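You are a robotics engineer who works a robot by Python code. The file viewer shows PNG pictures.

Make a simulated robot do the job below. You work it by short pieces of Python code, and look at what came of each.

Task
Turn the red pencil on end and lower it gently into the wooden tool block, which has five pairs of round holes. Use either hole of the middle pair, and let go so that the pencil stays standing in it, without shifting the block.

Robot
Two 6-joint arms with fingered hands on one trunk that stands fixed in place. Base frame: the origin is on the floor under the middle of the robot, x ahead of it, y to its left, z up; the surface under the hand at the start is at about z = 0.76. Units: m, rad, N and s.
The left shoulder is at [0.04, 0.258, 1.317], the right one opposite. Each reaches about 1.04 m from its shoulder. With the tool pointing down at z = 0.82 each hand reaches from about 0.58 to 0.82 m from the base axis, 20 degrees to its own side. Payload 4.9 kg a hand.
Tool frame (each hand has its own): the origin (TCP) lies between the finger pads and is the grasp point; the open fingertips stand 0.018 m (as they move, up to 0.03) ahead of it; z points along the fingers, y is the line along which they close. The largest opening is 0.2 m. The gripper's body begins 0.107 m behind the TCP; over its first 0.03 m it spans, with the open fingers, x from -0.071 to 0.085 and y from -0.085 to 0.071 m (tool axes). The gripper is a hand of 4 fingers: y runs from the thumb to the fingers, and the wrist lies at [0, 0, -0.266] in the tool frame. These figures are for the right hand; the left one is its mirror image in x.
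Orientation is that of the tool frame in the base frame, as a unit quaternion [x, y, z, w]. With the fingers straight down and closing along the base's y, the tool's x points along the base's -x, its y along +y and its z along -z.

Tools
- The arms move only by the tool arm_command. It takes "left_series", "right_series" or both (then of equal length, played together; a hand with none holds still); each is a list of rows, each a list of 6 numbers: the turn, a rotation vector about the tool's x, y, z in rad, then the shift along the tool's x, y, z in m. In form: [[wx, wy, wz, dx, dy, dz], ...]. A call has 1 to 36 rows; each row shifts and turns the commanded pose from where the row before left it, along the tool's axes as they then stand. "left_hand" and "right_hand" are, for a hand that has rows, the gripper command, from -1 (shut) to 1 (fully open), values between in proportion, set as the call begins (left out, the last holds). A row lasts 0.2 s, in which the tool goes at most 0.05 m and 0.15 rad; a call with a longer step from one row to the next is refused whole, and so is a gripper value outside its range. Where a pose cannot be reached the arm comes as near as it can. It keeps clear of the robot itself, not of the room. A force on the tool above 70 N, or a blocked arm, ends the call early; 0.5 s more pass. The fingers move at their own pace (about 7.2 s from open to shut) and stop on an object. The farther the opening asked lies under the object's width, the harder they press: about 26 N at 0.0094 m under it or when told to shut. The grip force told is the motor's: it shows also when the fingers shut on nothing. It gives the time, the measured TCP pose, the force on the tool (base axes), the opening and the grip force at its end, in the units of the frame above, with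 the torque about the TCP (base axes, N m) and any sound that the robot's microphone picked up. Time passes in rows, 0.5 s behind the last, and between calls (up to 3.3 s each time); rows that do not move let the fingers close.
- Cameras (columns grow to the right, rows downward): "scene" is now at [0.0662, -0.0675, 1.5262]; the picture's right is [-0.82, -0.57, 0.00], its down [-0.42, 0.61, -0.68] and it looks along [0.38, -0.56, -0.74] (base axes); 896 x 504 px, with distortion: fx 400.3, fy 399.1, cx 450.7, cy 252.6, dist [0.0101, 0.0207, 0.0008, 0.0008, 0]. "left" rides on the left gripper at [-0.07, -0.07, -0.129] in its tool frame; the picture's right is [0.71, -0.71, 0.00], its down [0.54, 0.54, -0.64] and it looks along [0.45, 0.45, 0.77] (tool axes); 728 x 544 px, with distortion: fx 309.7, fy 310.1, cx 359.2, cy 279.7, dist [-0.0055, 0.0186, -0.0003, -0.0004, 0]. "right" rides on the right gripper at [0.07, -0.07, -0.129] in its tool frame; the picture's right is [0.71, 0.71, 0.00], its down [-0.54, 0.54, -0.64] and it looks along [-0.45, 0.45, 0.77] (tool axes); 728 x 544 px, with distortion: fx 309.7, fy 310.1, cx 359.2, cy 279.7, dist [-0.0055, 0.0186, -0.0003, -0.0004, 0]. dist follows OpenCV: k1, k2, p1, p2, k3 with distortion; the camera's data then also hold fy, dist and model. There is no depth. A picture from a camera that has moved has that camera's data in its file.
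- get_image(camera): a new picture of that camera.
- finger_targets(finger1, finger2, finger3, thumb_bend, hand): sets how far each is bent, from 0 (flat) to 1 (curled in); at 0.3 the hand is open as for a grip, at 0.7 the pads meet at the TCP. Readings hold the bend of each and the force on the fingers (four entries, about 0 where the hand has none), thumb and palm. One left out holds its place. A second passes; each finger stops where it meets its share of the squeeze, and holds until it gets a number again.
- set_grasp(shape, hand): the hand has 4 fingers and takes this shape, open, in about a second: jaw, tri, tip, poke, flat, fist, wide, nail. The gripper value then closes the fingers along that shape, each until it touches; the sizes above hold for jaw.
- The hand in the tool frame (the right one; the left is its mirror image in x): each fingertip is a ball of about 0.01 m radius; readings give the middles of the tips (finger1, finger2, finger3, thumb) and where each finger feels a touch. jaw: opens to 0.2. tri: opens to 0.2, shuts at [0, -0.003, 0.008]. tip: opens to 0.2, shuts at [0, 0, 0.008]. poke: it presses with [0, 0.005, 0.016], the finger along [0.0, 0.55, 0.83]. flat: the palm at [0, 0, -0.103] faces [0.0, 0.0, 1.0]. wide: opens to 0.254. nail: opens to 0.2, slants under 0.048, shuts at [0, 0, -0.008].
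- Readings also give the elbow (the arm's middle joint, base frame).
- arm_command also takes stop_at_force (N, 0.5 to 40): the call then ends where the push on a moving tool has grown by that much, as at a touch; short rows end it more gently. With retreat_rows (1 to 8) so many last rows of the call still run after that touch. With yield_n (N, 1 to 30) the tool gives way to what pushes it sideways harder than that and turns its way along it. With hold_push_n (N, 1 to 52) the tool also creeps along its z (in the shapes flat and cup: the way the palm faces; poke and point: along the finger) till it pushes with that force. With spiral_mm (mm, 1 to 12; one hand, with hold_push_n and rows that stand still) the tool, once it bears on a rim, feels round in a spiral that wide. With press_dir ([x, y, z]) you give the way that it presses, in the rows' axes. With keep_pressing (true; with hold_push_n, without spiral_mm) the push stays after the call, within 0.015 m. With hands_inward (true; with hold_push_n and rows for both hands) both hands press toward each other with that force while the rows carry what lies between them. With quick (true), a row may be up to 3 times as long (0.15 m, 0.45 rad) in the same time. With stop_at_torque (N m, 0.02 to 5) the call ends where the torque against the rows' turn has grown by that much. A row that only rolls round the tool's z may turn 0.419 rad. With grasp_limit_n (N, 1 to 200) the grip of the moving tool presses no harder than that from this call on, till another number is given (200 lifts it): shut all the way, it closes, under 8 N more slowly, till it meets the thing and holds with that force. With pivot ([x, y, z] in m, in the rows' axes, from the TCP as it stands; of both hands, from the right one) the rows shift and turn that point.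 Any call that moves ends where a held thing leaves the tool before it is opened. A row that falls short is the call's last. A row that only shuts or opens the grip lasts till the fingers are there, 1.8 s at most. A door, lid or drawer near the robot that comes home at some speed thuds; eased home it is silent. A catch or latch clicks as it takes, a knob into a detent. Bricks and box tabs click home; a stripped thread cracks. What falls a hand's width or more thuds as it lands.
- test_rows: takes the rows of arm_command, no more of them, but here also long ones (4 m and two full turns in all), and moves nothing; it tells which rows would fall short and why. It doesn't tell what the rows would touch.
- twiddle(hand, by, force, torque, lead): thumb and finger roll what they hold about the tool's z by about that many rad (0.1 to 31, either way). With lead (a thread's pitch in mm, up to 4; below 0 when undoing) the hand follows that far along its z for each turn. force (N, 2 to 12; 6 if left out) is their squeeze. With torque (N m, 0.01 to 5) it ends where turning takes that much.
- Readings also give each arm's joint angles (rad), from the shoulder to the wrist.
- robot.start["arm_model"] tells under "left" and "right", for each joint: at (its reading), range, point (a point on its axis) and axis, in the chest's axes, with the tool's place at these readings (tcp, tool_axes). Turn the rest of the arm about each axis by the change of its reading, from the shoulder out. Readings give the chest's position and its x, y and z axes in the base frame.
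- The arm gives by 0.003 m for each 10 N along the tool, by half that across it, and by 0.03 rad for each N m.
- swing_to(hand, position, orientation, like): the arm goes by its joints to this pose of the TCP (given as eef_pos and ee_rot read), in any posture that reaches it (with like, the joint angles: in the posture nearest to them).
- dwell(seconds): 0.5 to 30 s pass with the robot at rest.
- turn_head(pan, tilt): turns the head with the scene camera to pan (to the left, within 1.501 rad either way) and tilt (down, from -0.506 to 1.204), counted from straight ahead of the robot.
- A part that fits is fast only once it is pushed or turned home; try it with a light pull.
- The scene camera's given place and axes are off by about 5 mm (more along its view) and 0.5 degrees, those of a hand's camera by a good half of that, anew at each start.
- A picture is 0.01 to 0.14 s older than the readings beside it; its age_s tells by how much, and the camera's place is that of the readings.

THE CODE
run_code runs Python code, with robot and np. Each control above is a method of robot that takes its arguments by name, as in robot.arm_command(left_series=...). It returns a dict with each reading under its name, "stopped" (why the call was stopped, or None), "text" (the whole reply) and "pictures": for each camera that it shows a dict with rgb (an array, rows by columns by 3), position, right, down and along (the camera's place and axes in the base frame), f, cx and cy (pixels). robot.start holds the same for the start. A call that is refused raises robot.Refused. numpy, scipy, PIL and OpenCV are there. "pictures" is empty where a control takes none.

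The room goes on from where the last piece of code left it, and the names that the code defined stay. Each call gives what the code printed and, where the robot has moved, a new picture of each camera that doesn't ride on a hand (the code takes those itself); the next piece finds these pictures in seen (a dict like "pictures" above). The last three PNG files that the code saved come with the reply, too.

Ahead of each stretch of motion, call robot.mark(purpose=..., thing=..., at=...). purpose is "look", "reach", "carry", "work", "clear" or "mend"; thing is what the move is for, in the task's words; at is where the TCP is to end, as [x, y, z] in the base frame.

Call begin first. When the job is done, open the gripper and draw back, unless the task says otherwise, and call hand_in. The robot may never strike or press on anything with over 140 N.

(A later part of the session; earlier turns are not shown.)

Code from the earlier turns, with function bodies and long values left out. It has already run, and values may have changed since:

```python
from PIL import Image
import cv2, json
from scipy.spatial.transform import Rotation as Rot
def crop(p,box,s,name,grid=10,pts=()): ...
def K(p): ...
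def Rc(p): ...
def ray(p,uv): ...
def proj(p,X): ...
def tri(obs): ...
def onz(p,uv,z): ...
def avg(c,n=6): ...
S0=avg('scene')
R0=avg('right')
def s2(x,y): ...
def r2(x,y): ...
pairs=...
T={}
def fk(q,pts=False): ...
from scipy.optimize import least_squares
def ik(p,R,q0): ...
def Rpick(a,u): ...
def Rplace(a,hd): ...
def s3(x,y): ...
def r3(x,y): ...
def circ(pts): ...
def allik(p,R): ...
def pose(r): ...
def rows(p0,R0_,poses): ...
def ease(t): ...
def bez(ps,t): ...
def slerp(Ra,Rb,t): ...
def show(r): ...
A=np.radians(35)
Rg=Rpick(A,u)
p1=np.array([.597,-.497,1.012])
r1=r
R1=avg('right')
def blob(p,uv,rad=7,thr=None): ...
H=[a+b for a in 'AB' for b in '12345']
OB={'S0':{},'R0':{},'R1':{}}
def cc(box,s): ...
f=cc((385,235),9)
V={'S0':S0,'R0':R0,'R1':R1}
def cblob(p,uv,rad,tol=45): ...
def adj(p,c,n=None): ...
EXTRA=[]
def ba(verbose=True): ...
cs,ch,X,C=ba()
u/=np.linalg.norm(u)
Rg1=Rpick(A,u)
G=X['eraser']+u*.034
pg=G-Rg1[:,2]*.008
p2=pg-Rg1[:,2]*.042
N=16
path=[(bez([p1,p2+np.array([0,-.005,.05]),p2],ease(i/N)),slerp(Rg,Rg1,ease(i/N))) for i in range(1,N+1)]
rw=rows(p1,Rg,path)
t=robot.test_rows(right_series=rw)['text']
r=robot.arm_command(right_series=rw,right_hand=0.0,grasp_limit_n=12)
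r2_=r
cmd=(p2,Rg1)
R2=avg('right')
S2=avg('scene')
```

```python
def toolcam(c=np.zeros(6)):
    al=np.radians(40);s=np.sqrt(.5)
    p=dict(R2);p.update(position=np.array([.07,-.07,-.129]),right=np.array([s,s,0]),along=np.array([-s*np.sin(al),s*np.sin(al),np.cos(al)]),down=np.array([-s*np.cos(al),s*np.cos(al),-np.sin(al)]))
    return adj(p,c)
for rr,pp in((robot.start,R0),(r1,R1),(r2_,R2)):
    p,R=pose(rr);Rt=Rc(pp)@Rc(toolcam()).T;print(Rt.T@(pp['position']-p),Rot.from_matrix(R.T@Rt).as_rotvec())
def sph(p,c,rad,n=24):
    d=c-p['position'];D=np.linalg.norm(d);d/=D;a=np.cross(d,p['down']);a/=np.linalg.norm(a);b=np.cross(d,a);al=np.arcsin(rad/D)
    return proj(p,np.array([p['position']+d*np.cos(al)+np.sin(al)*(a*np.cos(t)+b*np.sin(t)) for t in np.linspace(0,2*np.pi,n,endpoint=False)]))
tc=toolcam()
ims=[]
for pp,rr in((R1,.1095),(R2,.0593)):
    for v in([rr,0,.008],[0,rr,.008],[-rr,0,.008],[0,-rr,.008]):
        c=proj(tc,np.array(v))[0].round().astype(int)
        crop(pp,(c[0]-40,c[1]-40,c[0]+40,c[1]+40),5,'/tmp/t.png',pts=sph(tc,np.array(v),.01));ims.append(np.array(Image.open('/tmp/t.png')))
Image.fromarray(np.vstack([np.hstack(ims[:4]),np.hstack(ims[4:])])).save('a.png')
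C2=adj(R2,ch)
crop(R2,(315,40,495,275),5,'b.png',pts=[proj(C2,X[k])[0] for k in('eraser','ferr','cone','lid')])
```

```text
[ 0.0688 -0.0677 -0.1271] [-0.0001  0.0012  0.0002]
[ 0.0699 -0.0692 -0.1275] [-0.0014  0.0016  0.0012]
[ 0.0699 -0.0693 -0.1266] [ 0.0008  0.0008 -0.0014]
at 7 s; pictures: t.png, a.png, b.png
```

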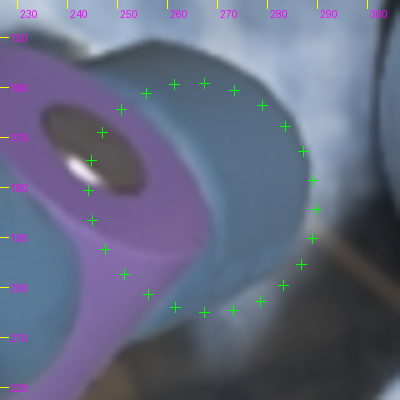

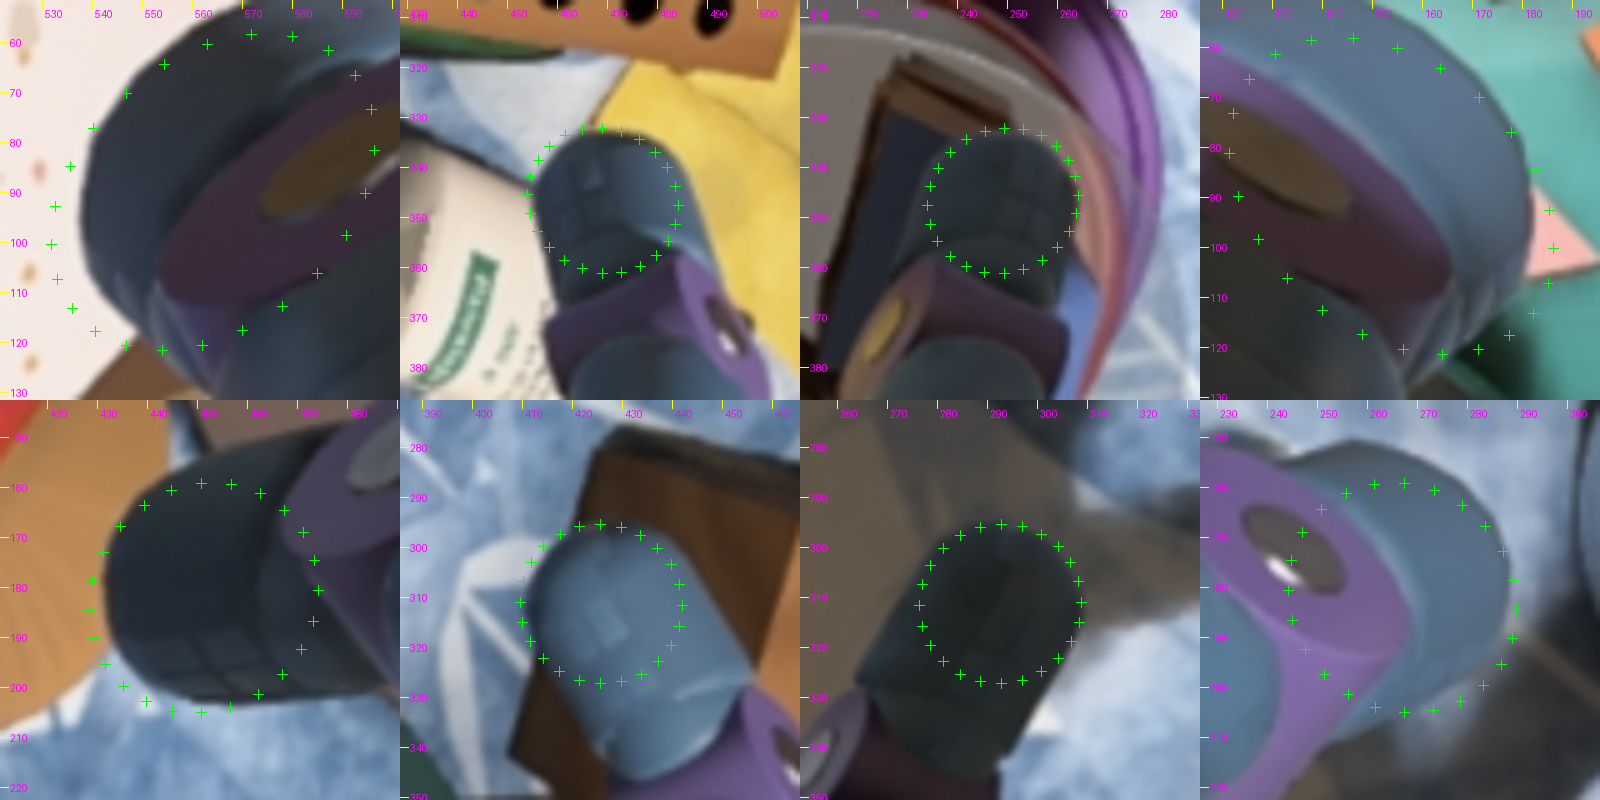

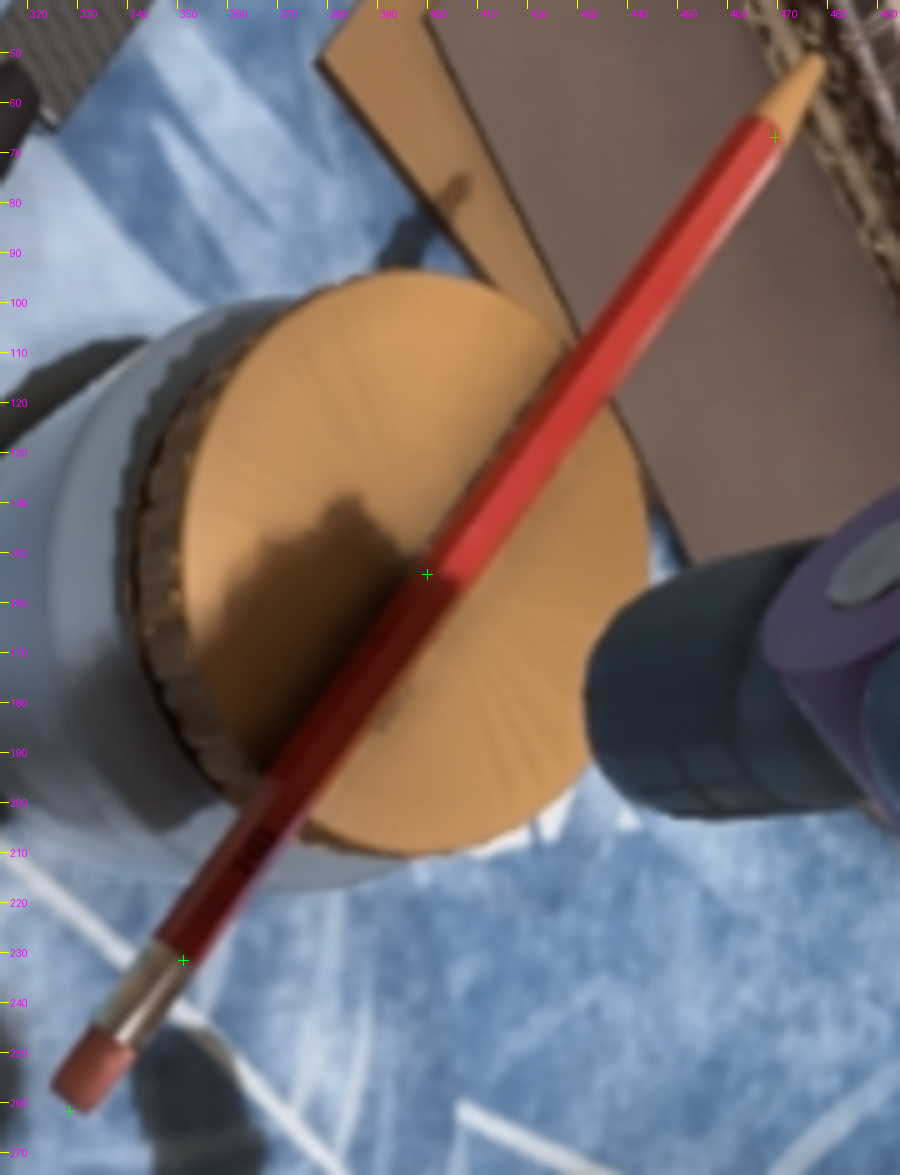

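```python
V['R2']=R2;f=cc((315,40),5)
OB['R2']=dict(eraser=f(70,1098),ferr=f(179,951),cone=f(772,131))
for k in('A1','A2','A3','B1','B2','B3'): OB['R2'][k]=blob(R2,blob(R2,proj(C2,X[k])[0],10),10)
OB['R2']['tY']=cblob(R2,(231,35),26)
# lid rim -> centre, by plane
lidpx=[f(*a) for a in[(400,268),(520,298),(640,480),(650,560),(520,825),(410,853),(200,670),(183,560),(215,400),(300,300)]]
tcn=toolcam();gv=np.array([.0697,-.0690,-.1270])
def tcg(c):
    p=dict(tcn);p['position']=gv;return adj(p,c)
tp=np.array([[0,0,.008],[-.05,.05,.008],[.04,-.04,.008]])
def ex(cs,ch,X,C):
    d=proj(tcg(ch),tp)-proj(tcn,tp)-np.array([[.7,.2],[.5,.3],[.8,0]])
    return np.r_[(d/np.array([[.8,1.2],[.8,1.],[1,2.]])).ravel(),(ch[2]+.0006)/.001]
EXTRA[:]=[ex]
cs,ch,X,C=ba()
for k in('eraser','ferr','cone'): print(k,[(v,(proj(C[v],X[k])[0]-OB[v][k]).round(1)) for v in OB])
u=X['cone']-X['eraser'];u[2]=0;u/=np.linalg.norm(u)
zc=np.mean([X[k][2] for k in('eraser','ferr','cone')])
c_,r_=circ(np.array([onz(C['R2'],a,zc-.0035) for a in lidpx]));print(c_,r_,'edge from eraser',(c_-X['eraser'][:2])@u[:2]-r_)
G=X['ferr']+u*.0095
tc=tcg(ch)
Gt=tc['position']+Rc(tc)@(Rc(C['R2']).T@(G-C['R2']['position']))
print(G,u,'tool',Gt,cmd[1].T@(G-cmd[0]),cmd[1].T@u)
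CS=C['S0'];p,R=cmd
pts=np.vstack([sph(CS,p+R@np.array(v),.01,12) for v in r2_['right_fingertips']])
crop(S2,(305,205,385,275),14,'a.png',pts=pts)
```

```text
chi2 1803.7880573383272 109 
cs [-0.0023 -0.0021 -0.0085  0.003   0.0009  0.0082] [0.0023 0.0025 0.0037 0.0027 0.0026 0.0032] 
ch [-0.0008 -0.0006 -0.0008 -0.0046  0.0012 -0.0052] [0.0004 0.0005 0.0008 0.0018 0.0016 0.0026] 
 [[ 0.0002 -0.0005 -0.0002  0.0012  0.0018  0.0004]
 [-0.001  -0.0005  0.0006  0.0011 -0.0007  0.002 ]
 [ 0.0014  0.0008 -0.0004 -0.0027 -0.0001 -0.0032]]
A3 [ 0.8531 -0.4769  0.8338] [0.0018 0.0008 0.0017]
B3 [ 0.8459 -0.4451  0.8337] [0.0017 0.0008 0.0017]
b1 [ 0.7815 -0.5112  0.769 ] [0.0027 0.0009 0.0034]
b2 [ 0.7683 -0.4369  0.764 ] [0.0023 0.001  0.003 ]
c1 [ 0.7815 -0.512   0.835 ] [0.0027 0.0009 0.003 ]
c2 [ 0.7662 -0.4364  0.8329] [0.0022 0.0009 0.0026]
c3 [ 0.9334 -0.3991  0.8343] [0.0033 0.0012 0.0026]
c4 [ 0.9511 -0.4736  0.8343] [0.004  0.0012 0.003 ]
cone [ 0.6418 -0.3064  0.8672] [0.001  0.0011 0.0014]
eraser [ 0.6119 -0.4625  0.8669] [0.0008 0.0006 0.0015]
ferr [ 0.6166 -0.4393  0.8671] [0.0008 0.0006 0.0015]
lid [ 0.6249 -0.3789  0.8621] [0.0011 0.0009 0.0019]
tG [ 0.4879 -0.4245  0.7691] [0.0008 0.0009 0.0021]
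tW [ 0.4735 -0.3371  0.7685] [0.0008 0.0011 0.002 ]
tY [ 0.5033 -0.3442  0.7665] [0.0008 0.001  0.0019]
eraser [('S0', array([-1.4, -0.4])), ('R0', array([0. , 0.8])), ('R1', array([1.5, 0.1])), ('R2', array([-1.7, -0.1]))]
ferr [('S0', array([-1.3,  0. ])), ('R0', array([-0.6,  0.7])), ('R1', array([1.1, 0.3])), ('R2', array([-1.3, -0.4]))]
cone [('S0', array([-0.3,  0.1])), ('R0', array([-0.7,  0.5])), ('R1', array([1.1, 0.1])), ('R2', array([-1. , -0.4]))]
[ 0.6278 -0.379 ] 0.0359 edge from eraser 0.049061316588949785
[ 0.6184 -0.43    0.8671] [0.1878 0.9822 0.    ] tool [-0.     -0.0017  0.0499] [ 0.     -0.0004  0.0495] [ 0.8191 -0.0052  0.5736]
at 7 s; pictures: a.png
```

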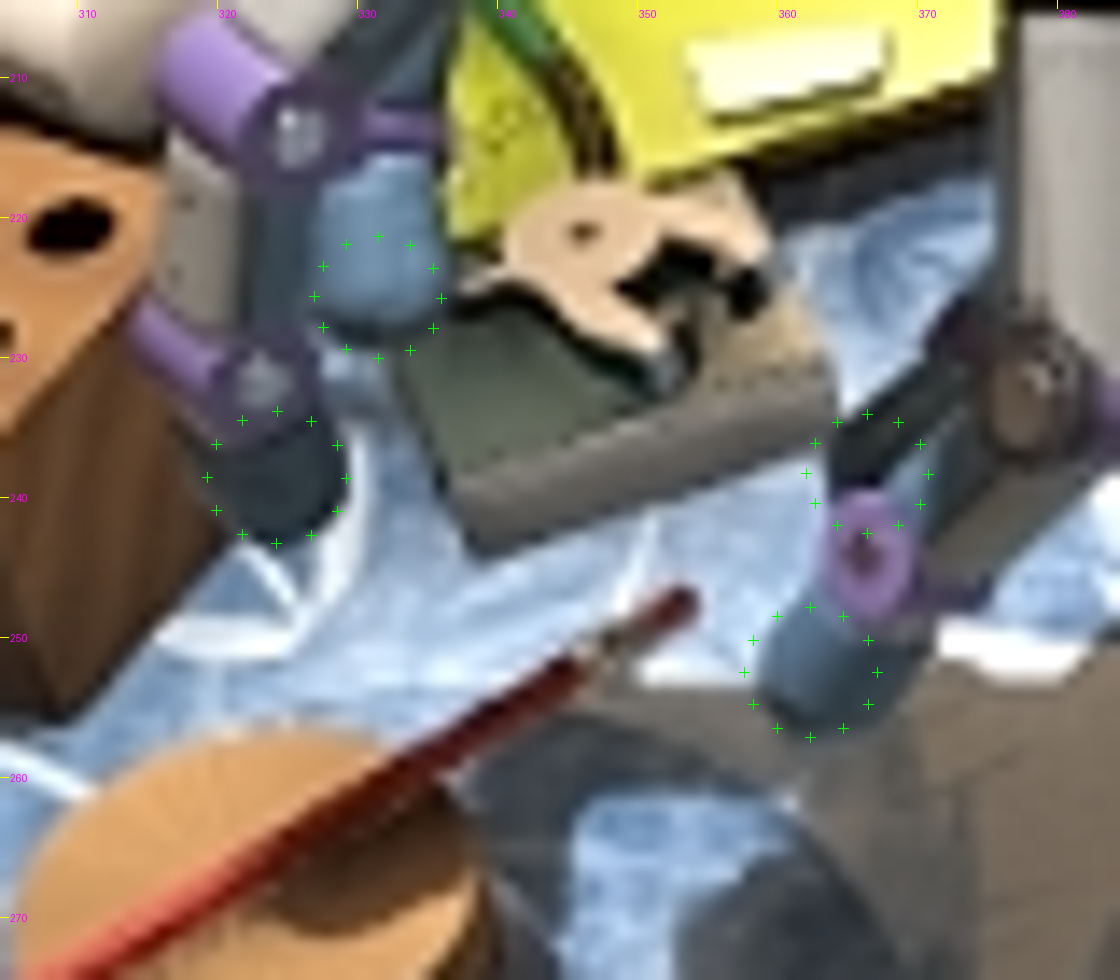

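```python
for k in OB['R2']: print(k,OB['R2'][k],(proj(C['R2'],X[k])[0]-OB['R2'][k]).round(1))
for k,a in dict(A1=(482.5,355),A2=(500,356.5),A3=(519.5,358),B1=(473,322.5),B2=(491.5,325.5),B3=(509,328)).items(): pass
C2=adj(R2,np.array([-0.0009,0.0001,0.0004,-0.0028,0.0017,-0.0006]))
crop(R2,(440,290,545,380),10,'a.png',pts=[proj(C2,X[k])[0] for k in H])
```

```text
eraser [328.5 259.1] [-1.7 -0.1]
ferr [350.3 229.7] [-1.3 -0.4]
cone [468.9  65.7] [-1.  -0.4]
A1 [450.7596 354.8048] [ 5.5 -0.6]
A2 [482.5004 354.4629] [-1.   0.2]
A3 [500.0959 356.1802] [-1.   0.3]
B1 [472.8244 322.4781] [-1.   0.2]
B2 [491.707  325.4313] [-0.9  0.1]
B3 [509.2148 327.9829] [-0.8  0.3]
tY [230.0163  33.7222] [-0.5 -0.9]
at 7 s; pictures: a.png
```

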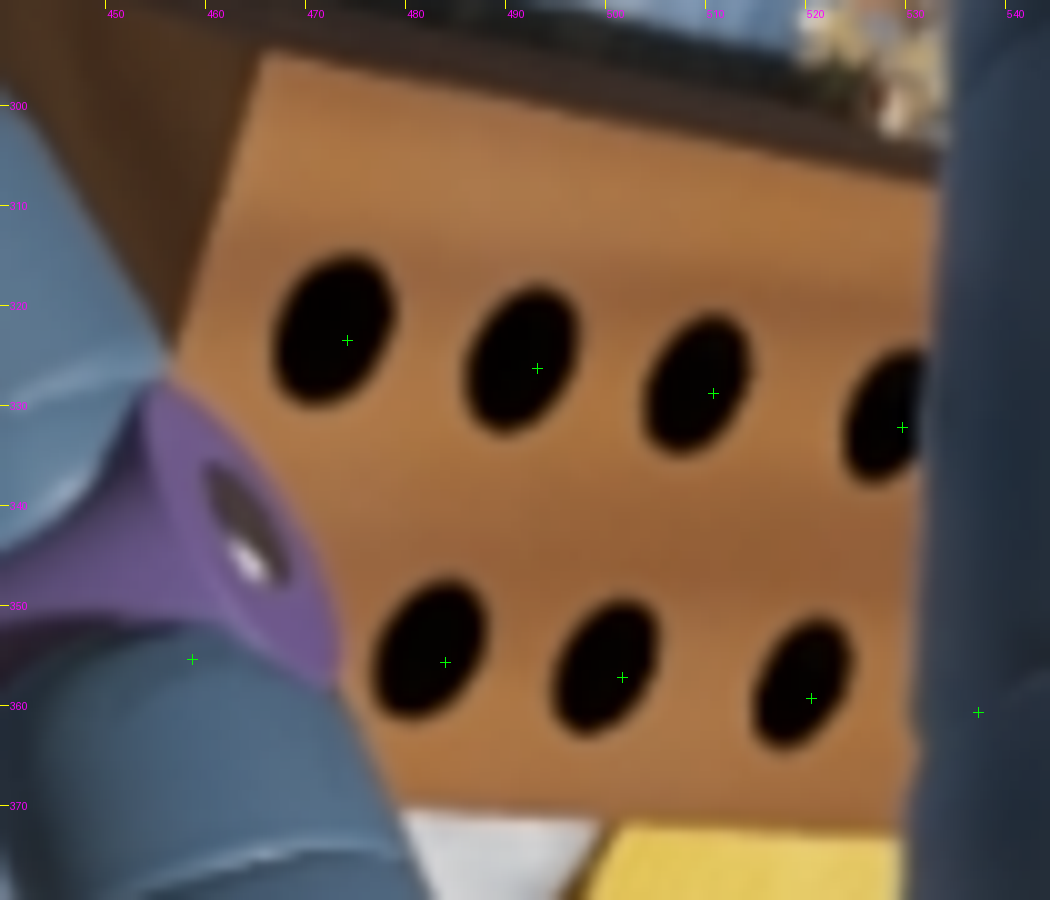

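```python
del OB['R2']['A1'];OB['R2']['A4']=blob(R2,(519.7,357.8),10);OB['R2']['c2']=cc((440,290),10)(265,49)
tipsW=np.array([cmd[0]+cmd[1]@np.array(v) for v in([.0593,0,.008],[0,.0593,.008],[0,-.0593,.008])])
tipsS=proj(CS,np.array([cmd[0]+cmd[1]@np.array(r2_['right_fingertips'][i]) for i in(0,1,3)]))+np.array([[.3,.2],[.5,-.5],[.8,.3]])
def ex2(cs,ch,X,C): return ((proj(C['S0'],tipsW)-tipsS)/.7).ravel()
EXTRA[:]=[ex,ex2]
cs,ch,X,C=ba()
for k in('eraser','ferr','cone'): print(k,[(v,(proj(C[v],X[k])[0]-OB[v][k]).round(1)) for v in OB])
u=X['cone']-X['eraser'];u[2]=0;u/=np.linalg.norm(u)
zc=np.mean([X[k][2] for k in('eraser','ferr','cone')])
c_,r_=circ(np.array([onz(C['R2'],a,zc-.0035) for a in lidpx]));print(c_,r_,'edge from eraser',(c_-X['eraser'][:2])@u[:2]-r_)
G=X['ferr']+u*.0095
tc=tcg(ch)
Gt=tc['position']+Rc(tc)@(Rc(C['R2']).T@(G-C['R2']['position']))
print(G,u,'tool',Gt,cmd[1].T@(G-cmd[0]),cmd[1].T@u)
f=cc((440,290),10)
print('hole',circ(np.array([onz(C['R2'],f(*a),X['B3'][2]) for a in[(715,314),(750,365),(730,425),(682,457),(643,415),(665,345)]])))
```

```text
chi2 22.74056570353682 117 
cs [-0.0003 -0.0015 -0.0032  0.0046 -0.0046  0.004 ] [0.0022 0.0023 0.0036 0.0027 0.0026 0.0031] 
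ch [-0.0012  0.0001 -0.0009 -0.0023  0.0023 -0.0001] [0.0004 0.0005 0.0008 0.0017 0.0016 0.0026] 
 [[ 0.0002 -0.0001 -0.0001  0.0002  0.0009 -0.0003]
 [-0.0002 -0.0002  0.0004  0.0002 -0.0008  0.0002]
 [ 0.0001  0.0006 -0.0003 -0.0008  0.0004  0.0001]]
A3 [ 0.8585 -0.4776  0.8292] [0.0016 0.0007 0.0014]
B3 [ 0.8513 -0.4452  0.8292] [0.0016 0.0007 0.0014]
b1 [ 0.7857 -0.5112  0.765 ] [0.0027 0.0009 0.0033]
b2 [ 0.7717 -0.4363  0.7611] [0.0023 0.0009 0.0029]
c1 [ 0.7864 -0.5123  0.8308] [0.0027 0.0009 0.0029]
c2 [ 0.7701 -0.4358  0.8299] [0.0022 0.0007 0.0023]
c3 [ 0.94   -0.3984  0.8305] [0.0032 0.0012 0.0025]
c4 [ 0.9597 -0.4737  0.8289] [0.0039 0.0011 0.0029]
cone [ 0.6425 -0.3058  0.8668] [0.0009 0.0009 0.0013]
eraser [ 0.6116 -0.4625  0.8666] [0.0008 0.0005 0.0013]
ferr [ 0.6164 -0.4393  0.8668] [0.0008 0.0005 0.0013]
lid [ 0.6265 -0.3783  0.8615] [0.0011 0.0009 0.0018]
tG [ 0.4887 -0.4239  0.7698] [0.0008 0.0009 0.002 ]
tW [ 0.4745 -0.3365  0.7696] [0.0008 0.001  0.0018]
tY [ 0.5035 -0.3441  0.7692] [0.0007 0.0009 0.0017]
eraser [('S0', array([-0.4, -0.3])), ('R0', array([0.2, 0. ])), ('R1', array([ 0.1, -0.4])), ('R2', array([-0.2,  0.4]))]
ferr [('S0', array([-0.3,  0.1])), ('R0', array([-0.3, -0.1])), ('R1', array([-0.2, -0.2])), ('R2', array([0.1, 0.1]))]
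cone [('S0', array([-0.3,  0. ])), ('R0', array([-0.3, -0.1])), ('R1', array([ 0.2, -0.2])), ('R2', array([-0.2,  0. ]))]
[ 0.6272 -0.379 ] 0.036 edge from eraser 0.04890298337057621
[ 0.6183 -0.43    0.8668] [0.1937 0.9811 0.    ] tool [ 0.0002 -0.0007  0.0498] [-0.0002 -0.0005  0.0498] [0.8192 0.0008 0.5736]
hole (array([ 0.8513, -0.4453]), np.float64(0.0082))
at 7 s; pictures: none, as the robot has not moved
```

```python
R=cmd[1];pg=cmd[0]+R@np.array([0,-.0006,.0419])
N=7
path=[(cmd[0]+(pg-cmd[0])*ease(i/N),R) for i in range(1,N+1)]
robot.mark(purpose='reach',thing='red pencil',at=[float(v) for v in pg])
r=robot.arm_command(right_series=rows(*cmd,path));show(r);cmd=(pg,R)
R3=avg('right',3)
d=proj(adj(R3,ch),G)[0]-proj(tc,np.array([0,0,.008]))[0];print(d)
assert r['stopped'] is None and np.abs(d).max()<3.5
r=robot.finger_targets(hand='right',finger2=.7,thumb_bend=.7);print(r['text'])
R4=avg('right',1)
crop(R3,(260,30,540,340),4,'a.png',grid=20,pts=proj(tc,np.array([[0,0,.008]])))
crop(R4,(260,30,540,340),4,'b.png',grid=20,pts=proj(tc,np.array([[0,0,.008]])))
```

```text
stopped None
time_s 8.9
right_eef_pos [0.6183, -0.4341, 0.8736]
right_ee_rot [0.737, 0.606, 0.233, -0.191]
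right_wrist_force [0.0, 0.1, 0.1]
right_torque [0.0, 0.0, -0.01]
right_width 0.0986
right_finger_force 0.0
right_shape jaw
right_bend [0.5, 0.5, 0.5, 0.5]
right_finger forces [0.0, 0.1, 0.1, 0.0, 0.1, 0.1]
right_fingertips [[0.0588, 0.0004, 0.0076], [0.0006, 0.0588, 0.0075], [-0.0592, 0.0002, 0.0077], [0.0004, -0.0599, 0.008]]
right_joint angles [0.466, 0.628, 0.0, 1.183, -2.688, 2.112, 2.473]
right_elbow [0.2037, -0.4768, 1.0623]
right joints allow a turn about the tool's z of [0.524, -5.411]
[-0.359   0.0841]
time_s: 10.1
left_eef_pos: [0.4441, 0.4055, 1.0766]
left_ee_rot: [0.001, 1.0, 0.0, 0.0]
left_wrist_force: [-0.1, -0.5, 0.1]
left_mean force: [-0.12, 0.12, -0.01]
left_torque: [-0.01, 0.04, 0.0]
left_width: 0.1999
left_finger_force: 0.1
left_shape: jaw
left_bend: [0.3, 0.3, 0.3, 0.3]
left_finger forces: [0.1, 0.1, 0.0, 0.1, 0.0, 0.0]
left_fingertips: [[-0.1099, -0.0004, 0.0078], [-0.0003, 0.1096, 0.0088], [0.11, -0.0001, 0.0073], [0.0002, -0.1099, 0.0086]]
left_joint angles: [-0.236, 2.248, 0.0, 2.133, 2.377, -1.199, 2.409]
left_elbow: [0.1263, 0.5493, 1.5346]
right_eef_pos: [0.6185, -0.4343, 0.8739]
right_ee_rot: [0.737, 0.606, 0.233, -0.191]
right_wrist_force: [0.1, 0.0, 0.1]
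right_mean force: [0.08, -0.07, 0.01]
right_torque: [0.0, -0.02, -0.01]
right_width: 0.059
right_finger_force: 0.1
right_shape: fingers
right_bend: [0.5, 0.53, 0.5, 0.61]
right_finger forces: [0.0, 0.0, 0.0, 0.0, 0.0, 0.0]
right_fingertips: [[0.0588, 0.0004, 0.0076], [-0.0002, 0.0505, 0.0121], [-0.0592, 0.0002, 0.0077], [0.0002, -0.0437, 0.0143]]
right_joint angles: [0.466, 0.628, 0.0, 1.182, -2.688, 2.112, 2.473]
right_elbow: [0.2037, -0.4768, 1.0623]
chest position: [-0.0008, 0.0001, 1.3172]
chest axes: [[1.0, 0.0, 0.0], [0.0, 1.0, 0.0], [0.0, 0.0, 1.0]]
head pan, tilt: [-0.97, 0.826]
at 10 s; pictures: scene, a.png, b.png
```

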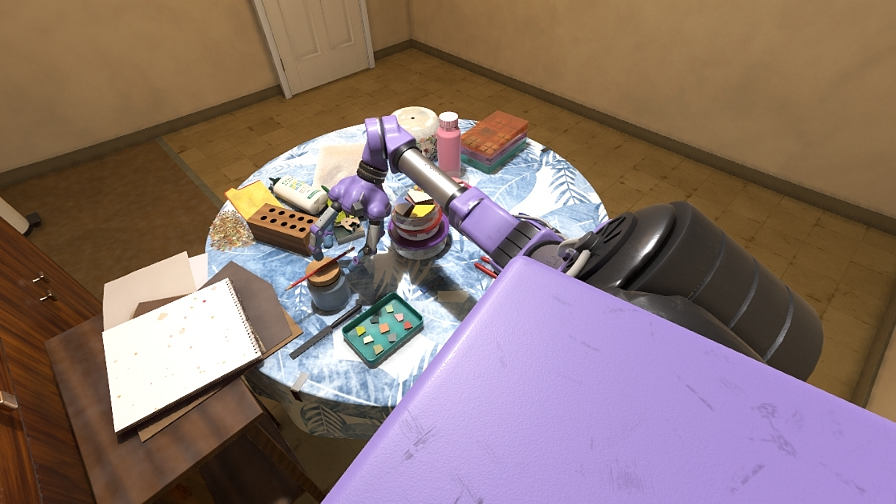

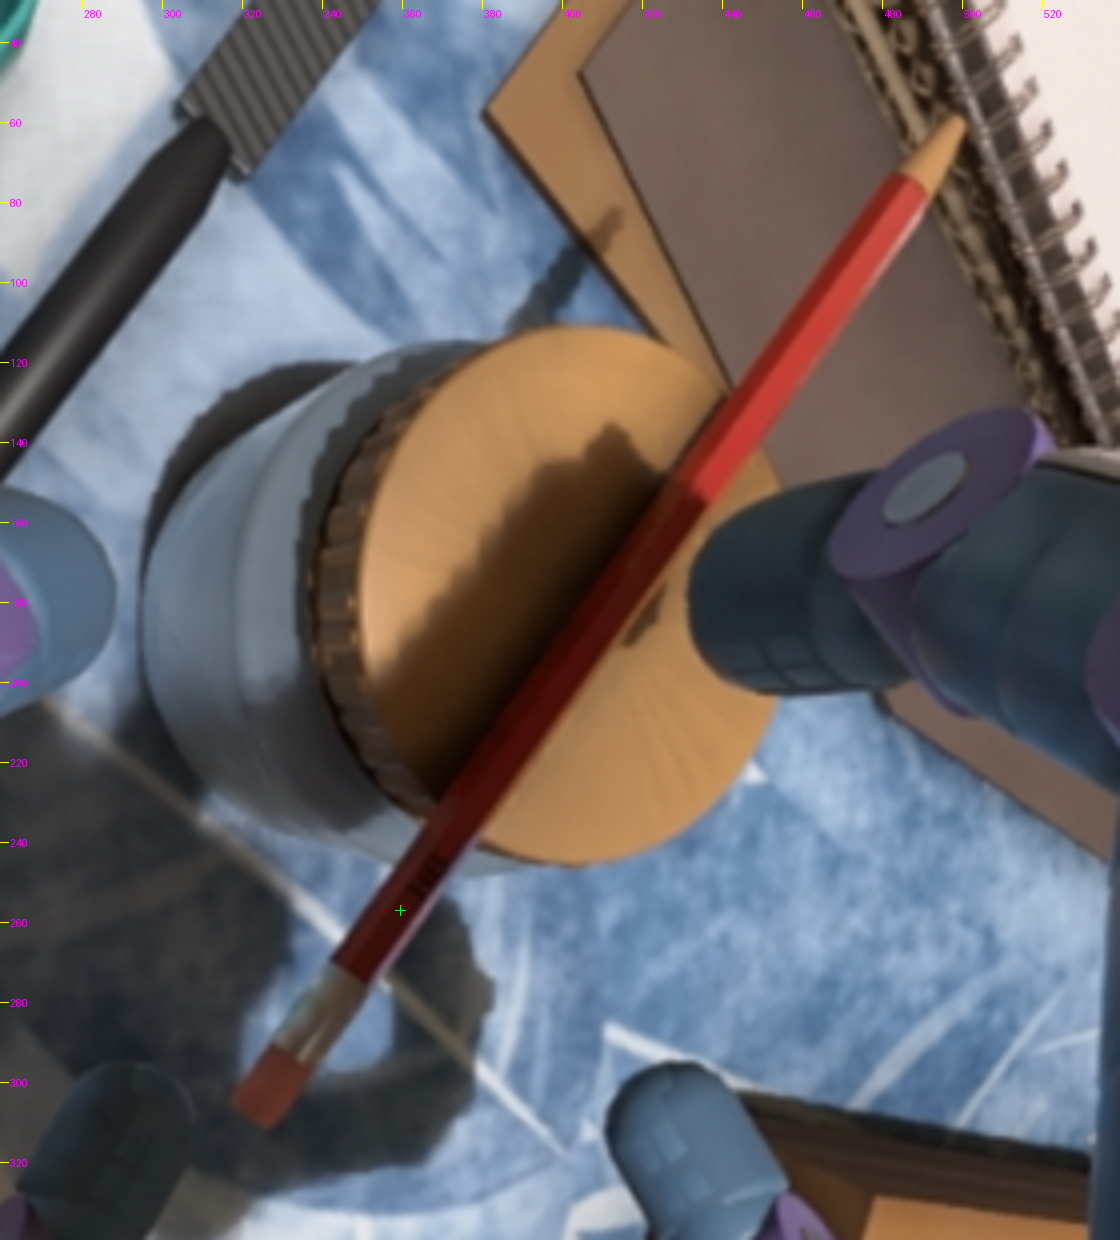

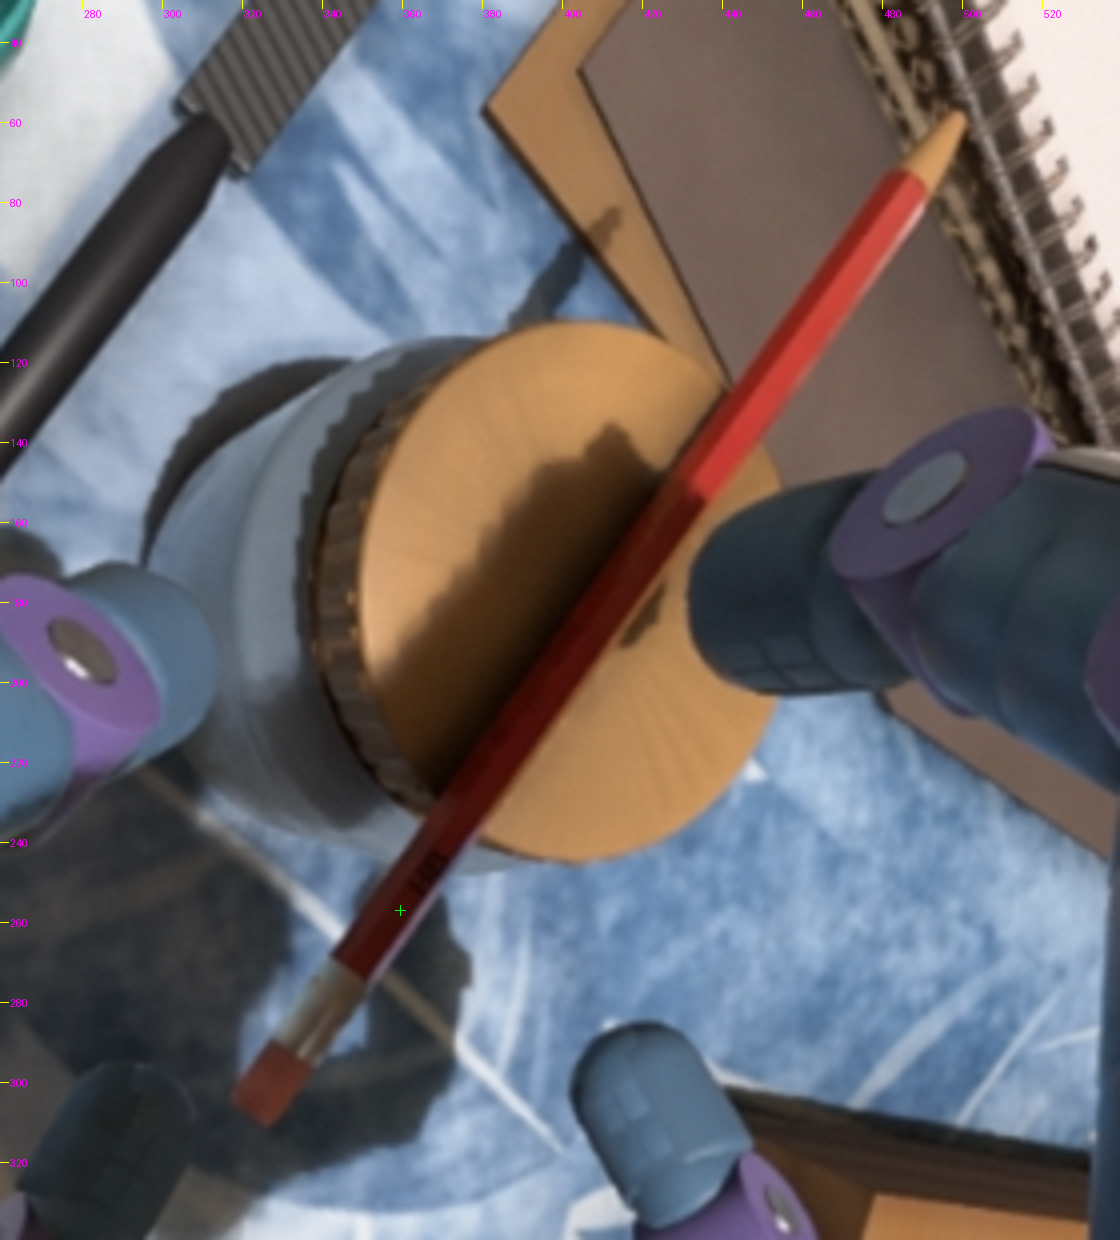

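```python
r=robot.get_image(camera='right');show(r);print(r['text'][:300])
R4=r['pictures']['right']
crop(R4,(260,30,540,340),4,'b.png',grid=20,pts=proj(tc,np.array([[0,0,.008]])))
crop(seen['scene'],(270,170,420,320),7,'a.png')
```

```text
stopped None
taken
at 10 s; pictures: b.png, a.png
```

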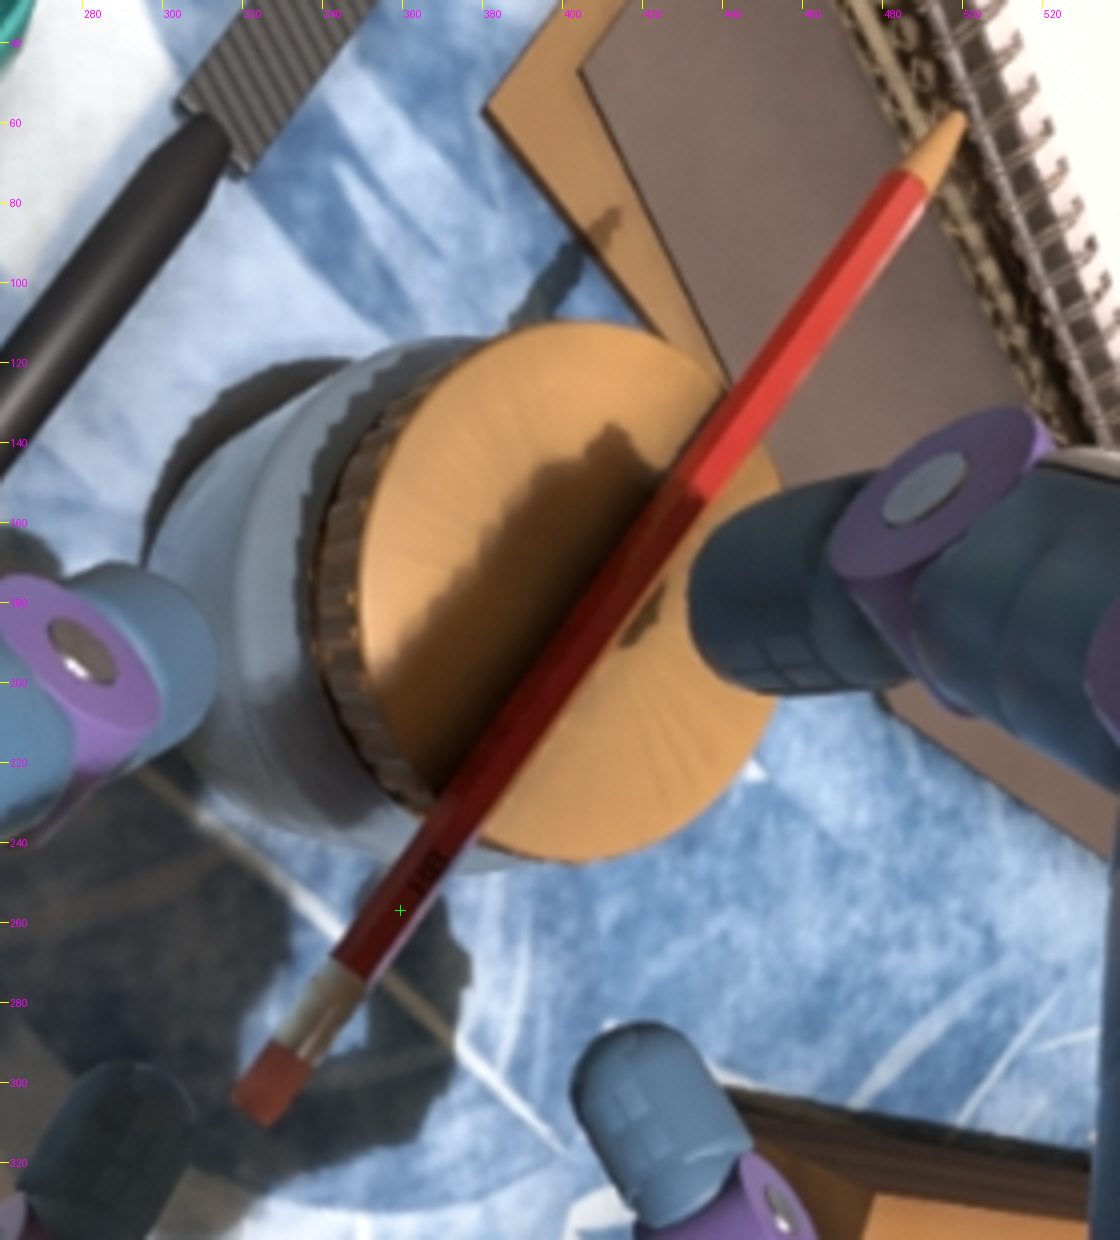

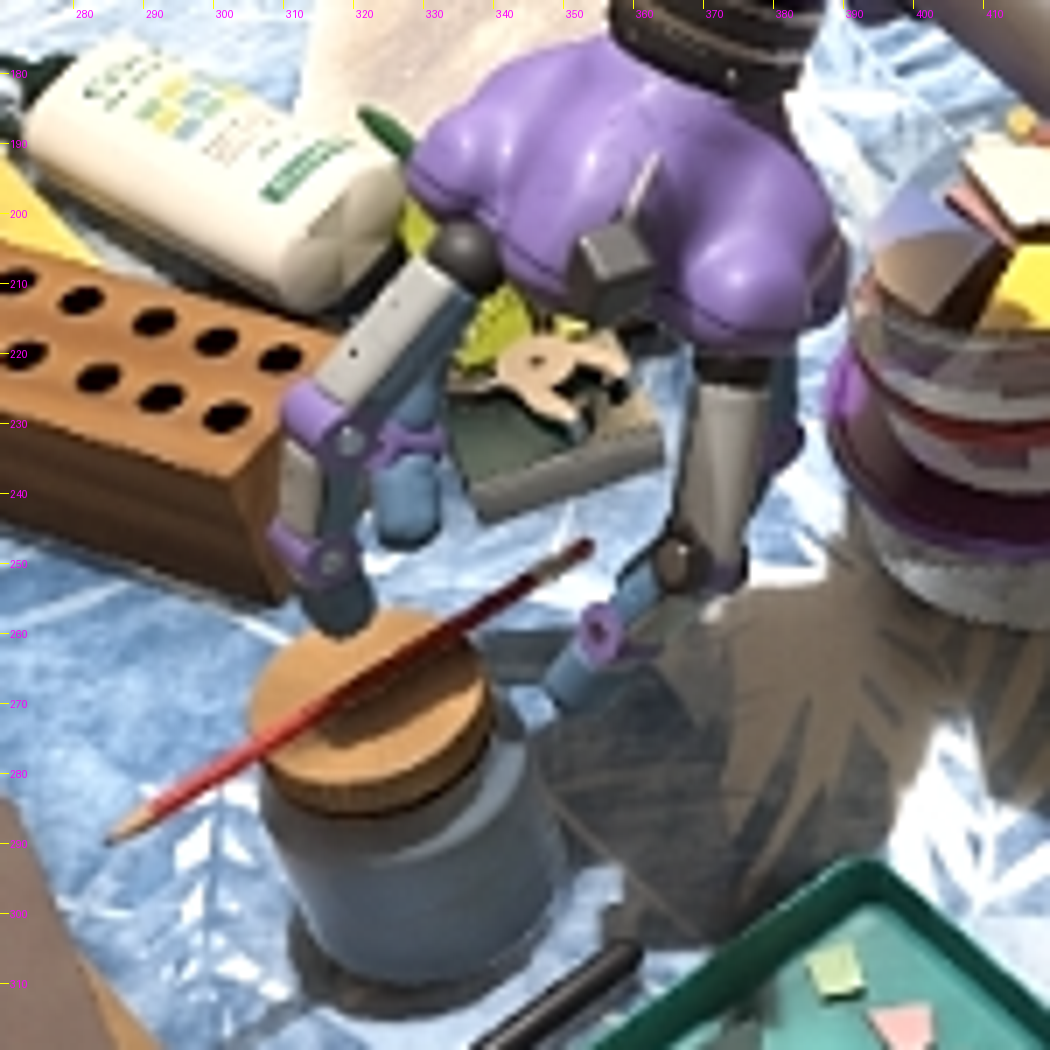

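```python
def fs(r): print(r['time_s'],r['stopped'],r['right_width'],r['right_bend'],r['right_fingertips'][1],r['right_fingertips'][3],r['right_finger forces'],r['right_finger_force'],r['right_wrist_force'])
r=robot.finger_targets(hand='right',finger2=.67,thumb_bend=.67);fs(r)
R4=avg('right',1)
crop(R4,(260,30,540,340),4,'b.png',grid=20,pts=proj(tc,np.array([[0,0,.008]])))
```

```text
11.4 None 0.0461 [0.5, 0.59, 0.5, 0.67] [0.0002, 0.0358, 0.0132] [0.0004, -0.0173, 0.0082] [0.0, 0.1, 0.0, 0.0, 0.1, 0.1] 0.0 [-0.2, -0.6, 0.3]
at 11 s; pictures: scene, b.png
```

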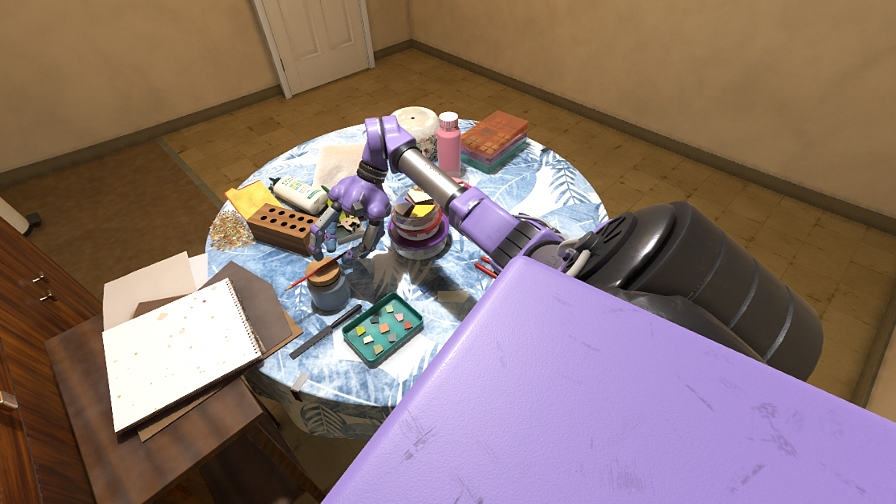

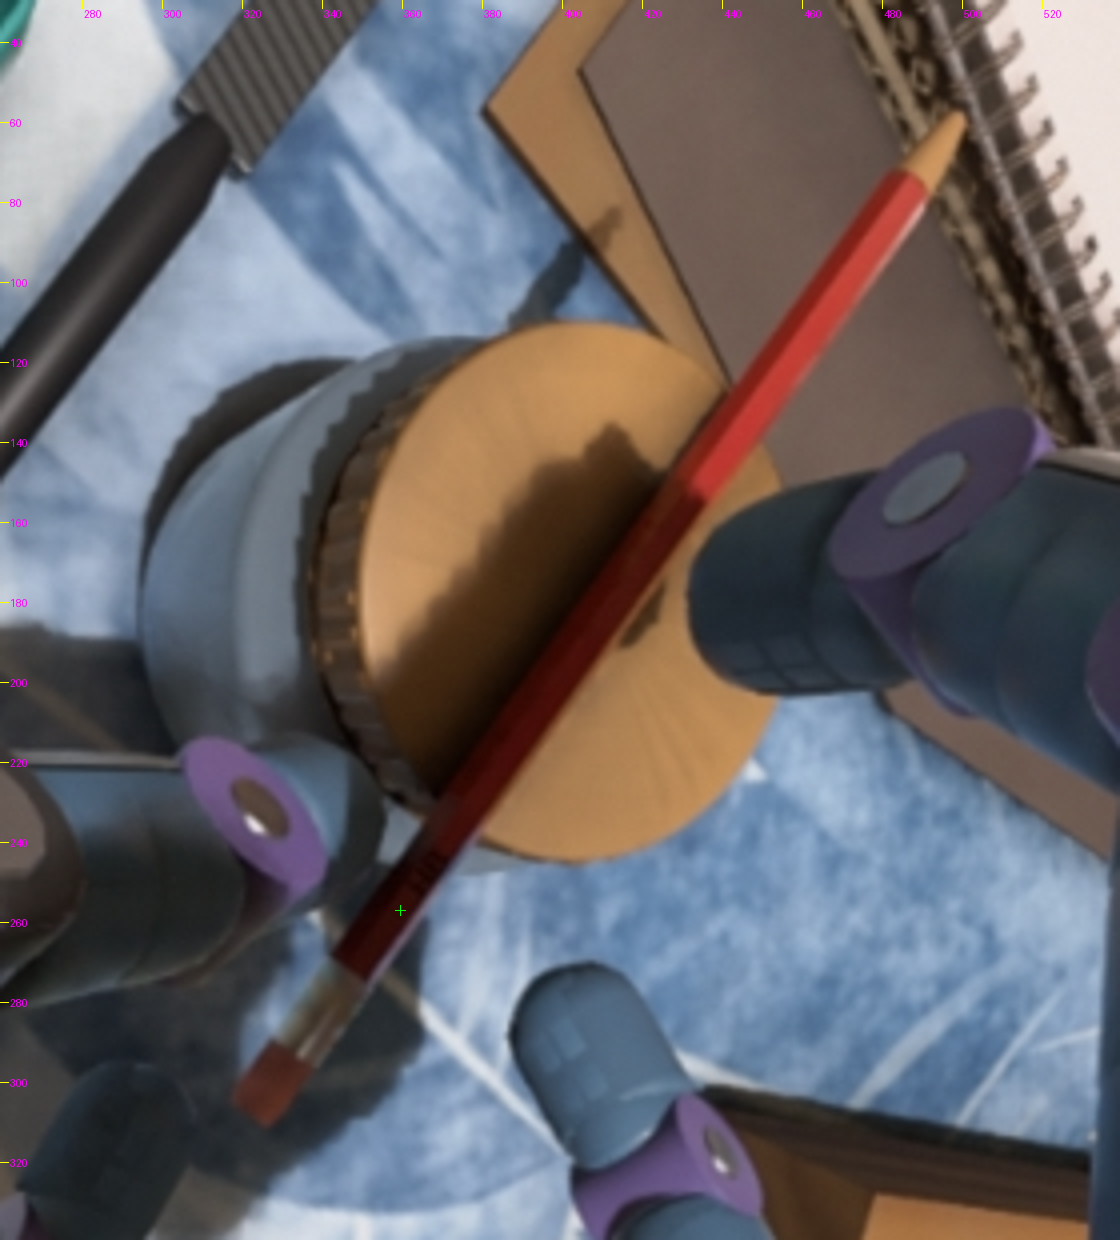

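```python
r=robot.dwell(seconds=1.6);fs(r)
R4=avg('right',1)
crop(R4,(290,190,440,340),7,'a.png',grid=20,pts=proj(tc,np.array([[0,0,.008]])))
ft=r['right_fingertips']
if ft[1][1]<.0195 and abs(ft[1][2]-.008)<.002:
    r=robot.finger_targets(hand='right',finger2=.71,thumb_bend=.71);fs(r)
    R5=avg('right',1)
    crop(R5,(260,30,540,340),4,'b.png',grid=20,pts=proj(tc,np.array([[0,0,.008]])))
```

```text
13.0 None 0.0461 [0.5, 0.67, 0.5, 0.67] [0.0002, 0.0181, 0.0089] [0.0004, -0.0173, 0.0082] [0.0, 0.0, 0.1, 0.1, 0.0, 0.1] 0.1 [-1.0, 0.1, 0.0]
14.2 None 0.0445 [0.5, 0.67, 0.5, 0.75] [-0.0016, 0.0148, 0.0114] [0.0002, -0.0071, 0.0077] [0.1, 4.9, 0.0, 0.1, 4.9, 0.0] 4.5 [0.0, 0.8, 0.2]
at 14 s; pictures: scene, a.png, b.png
```

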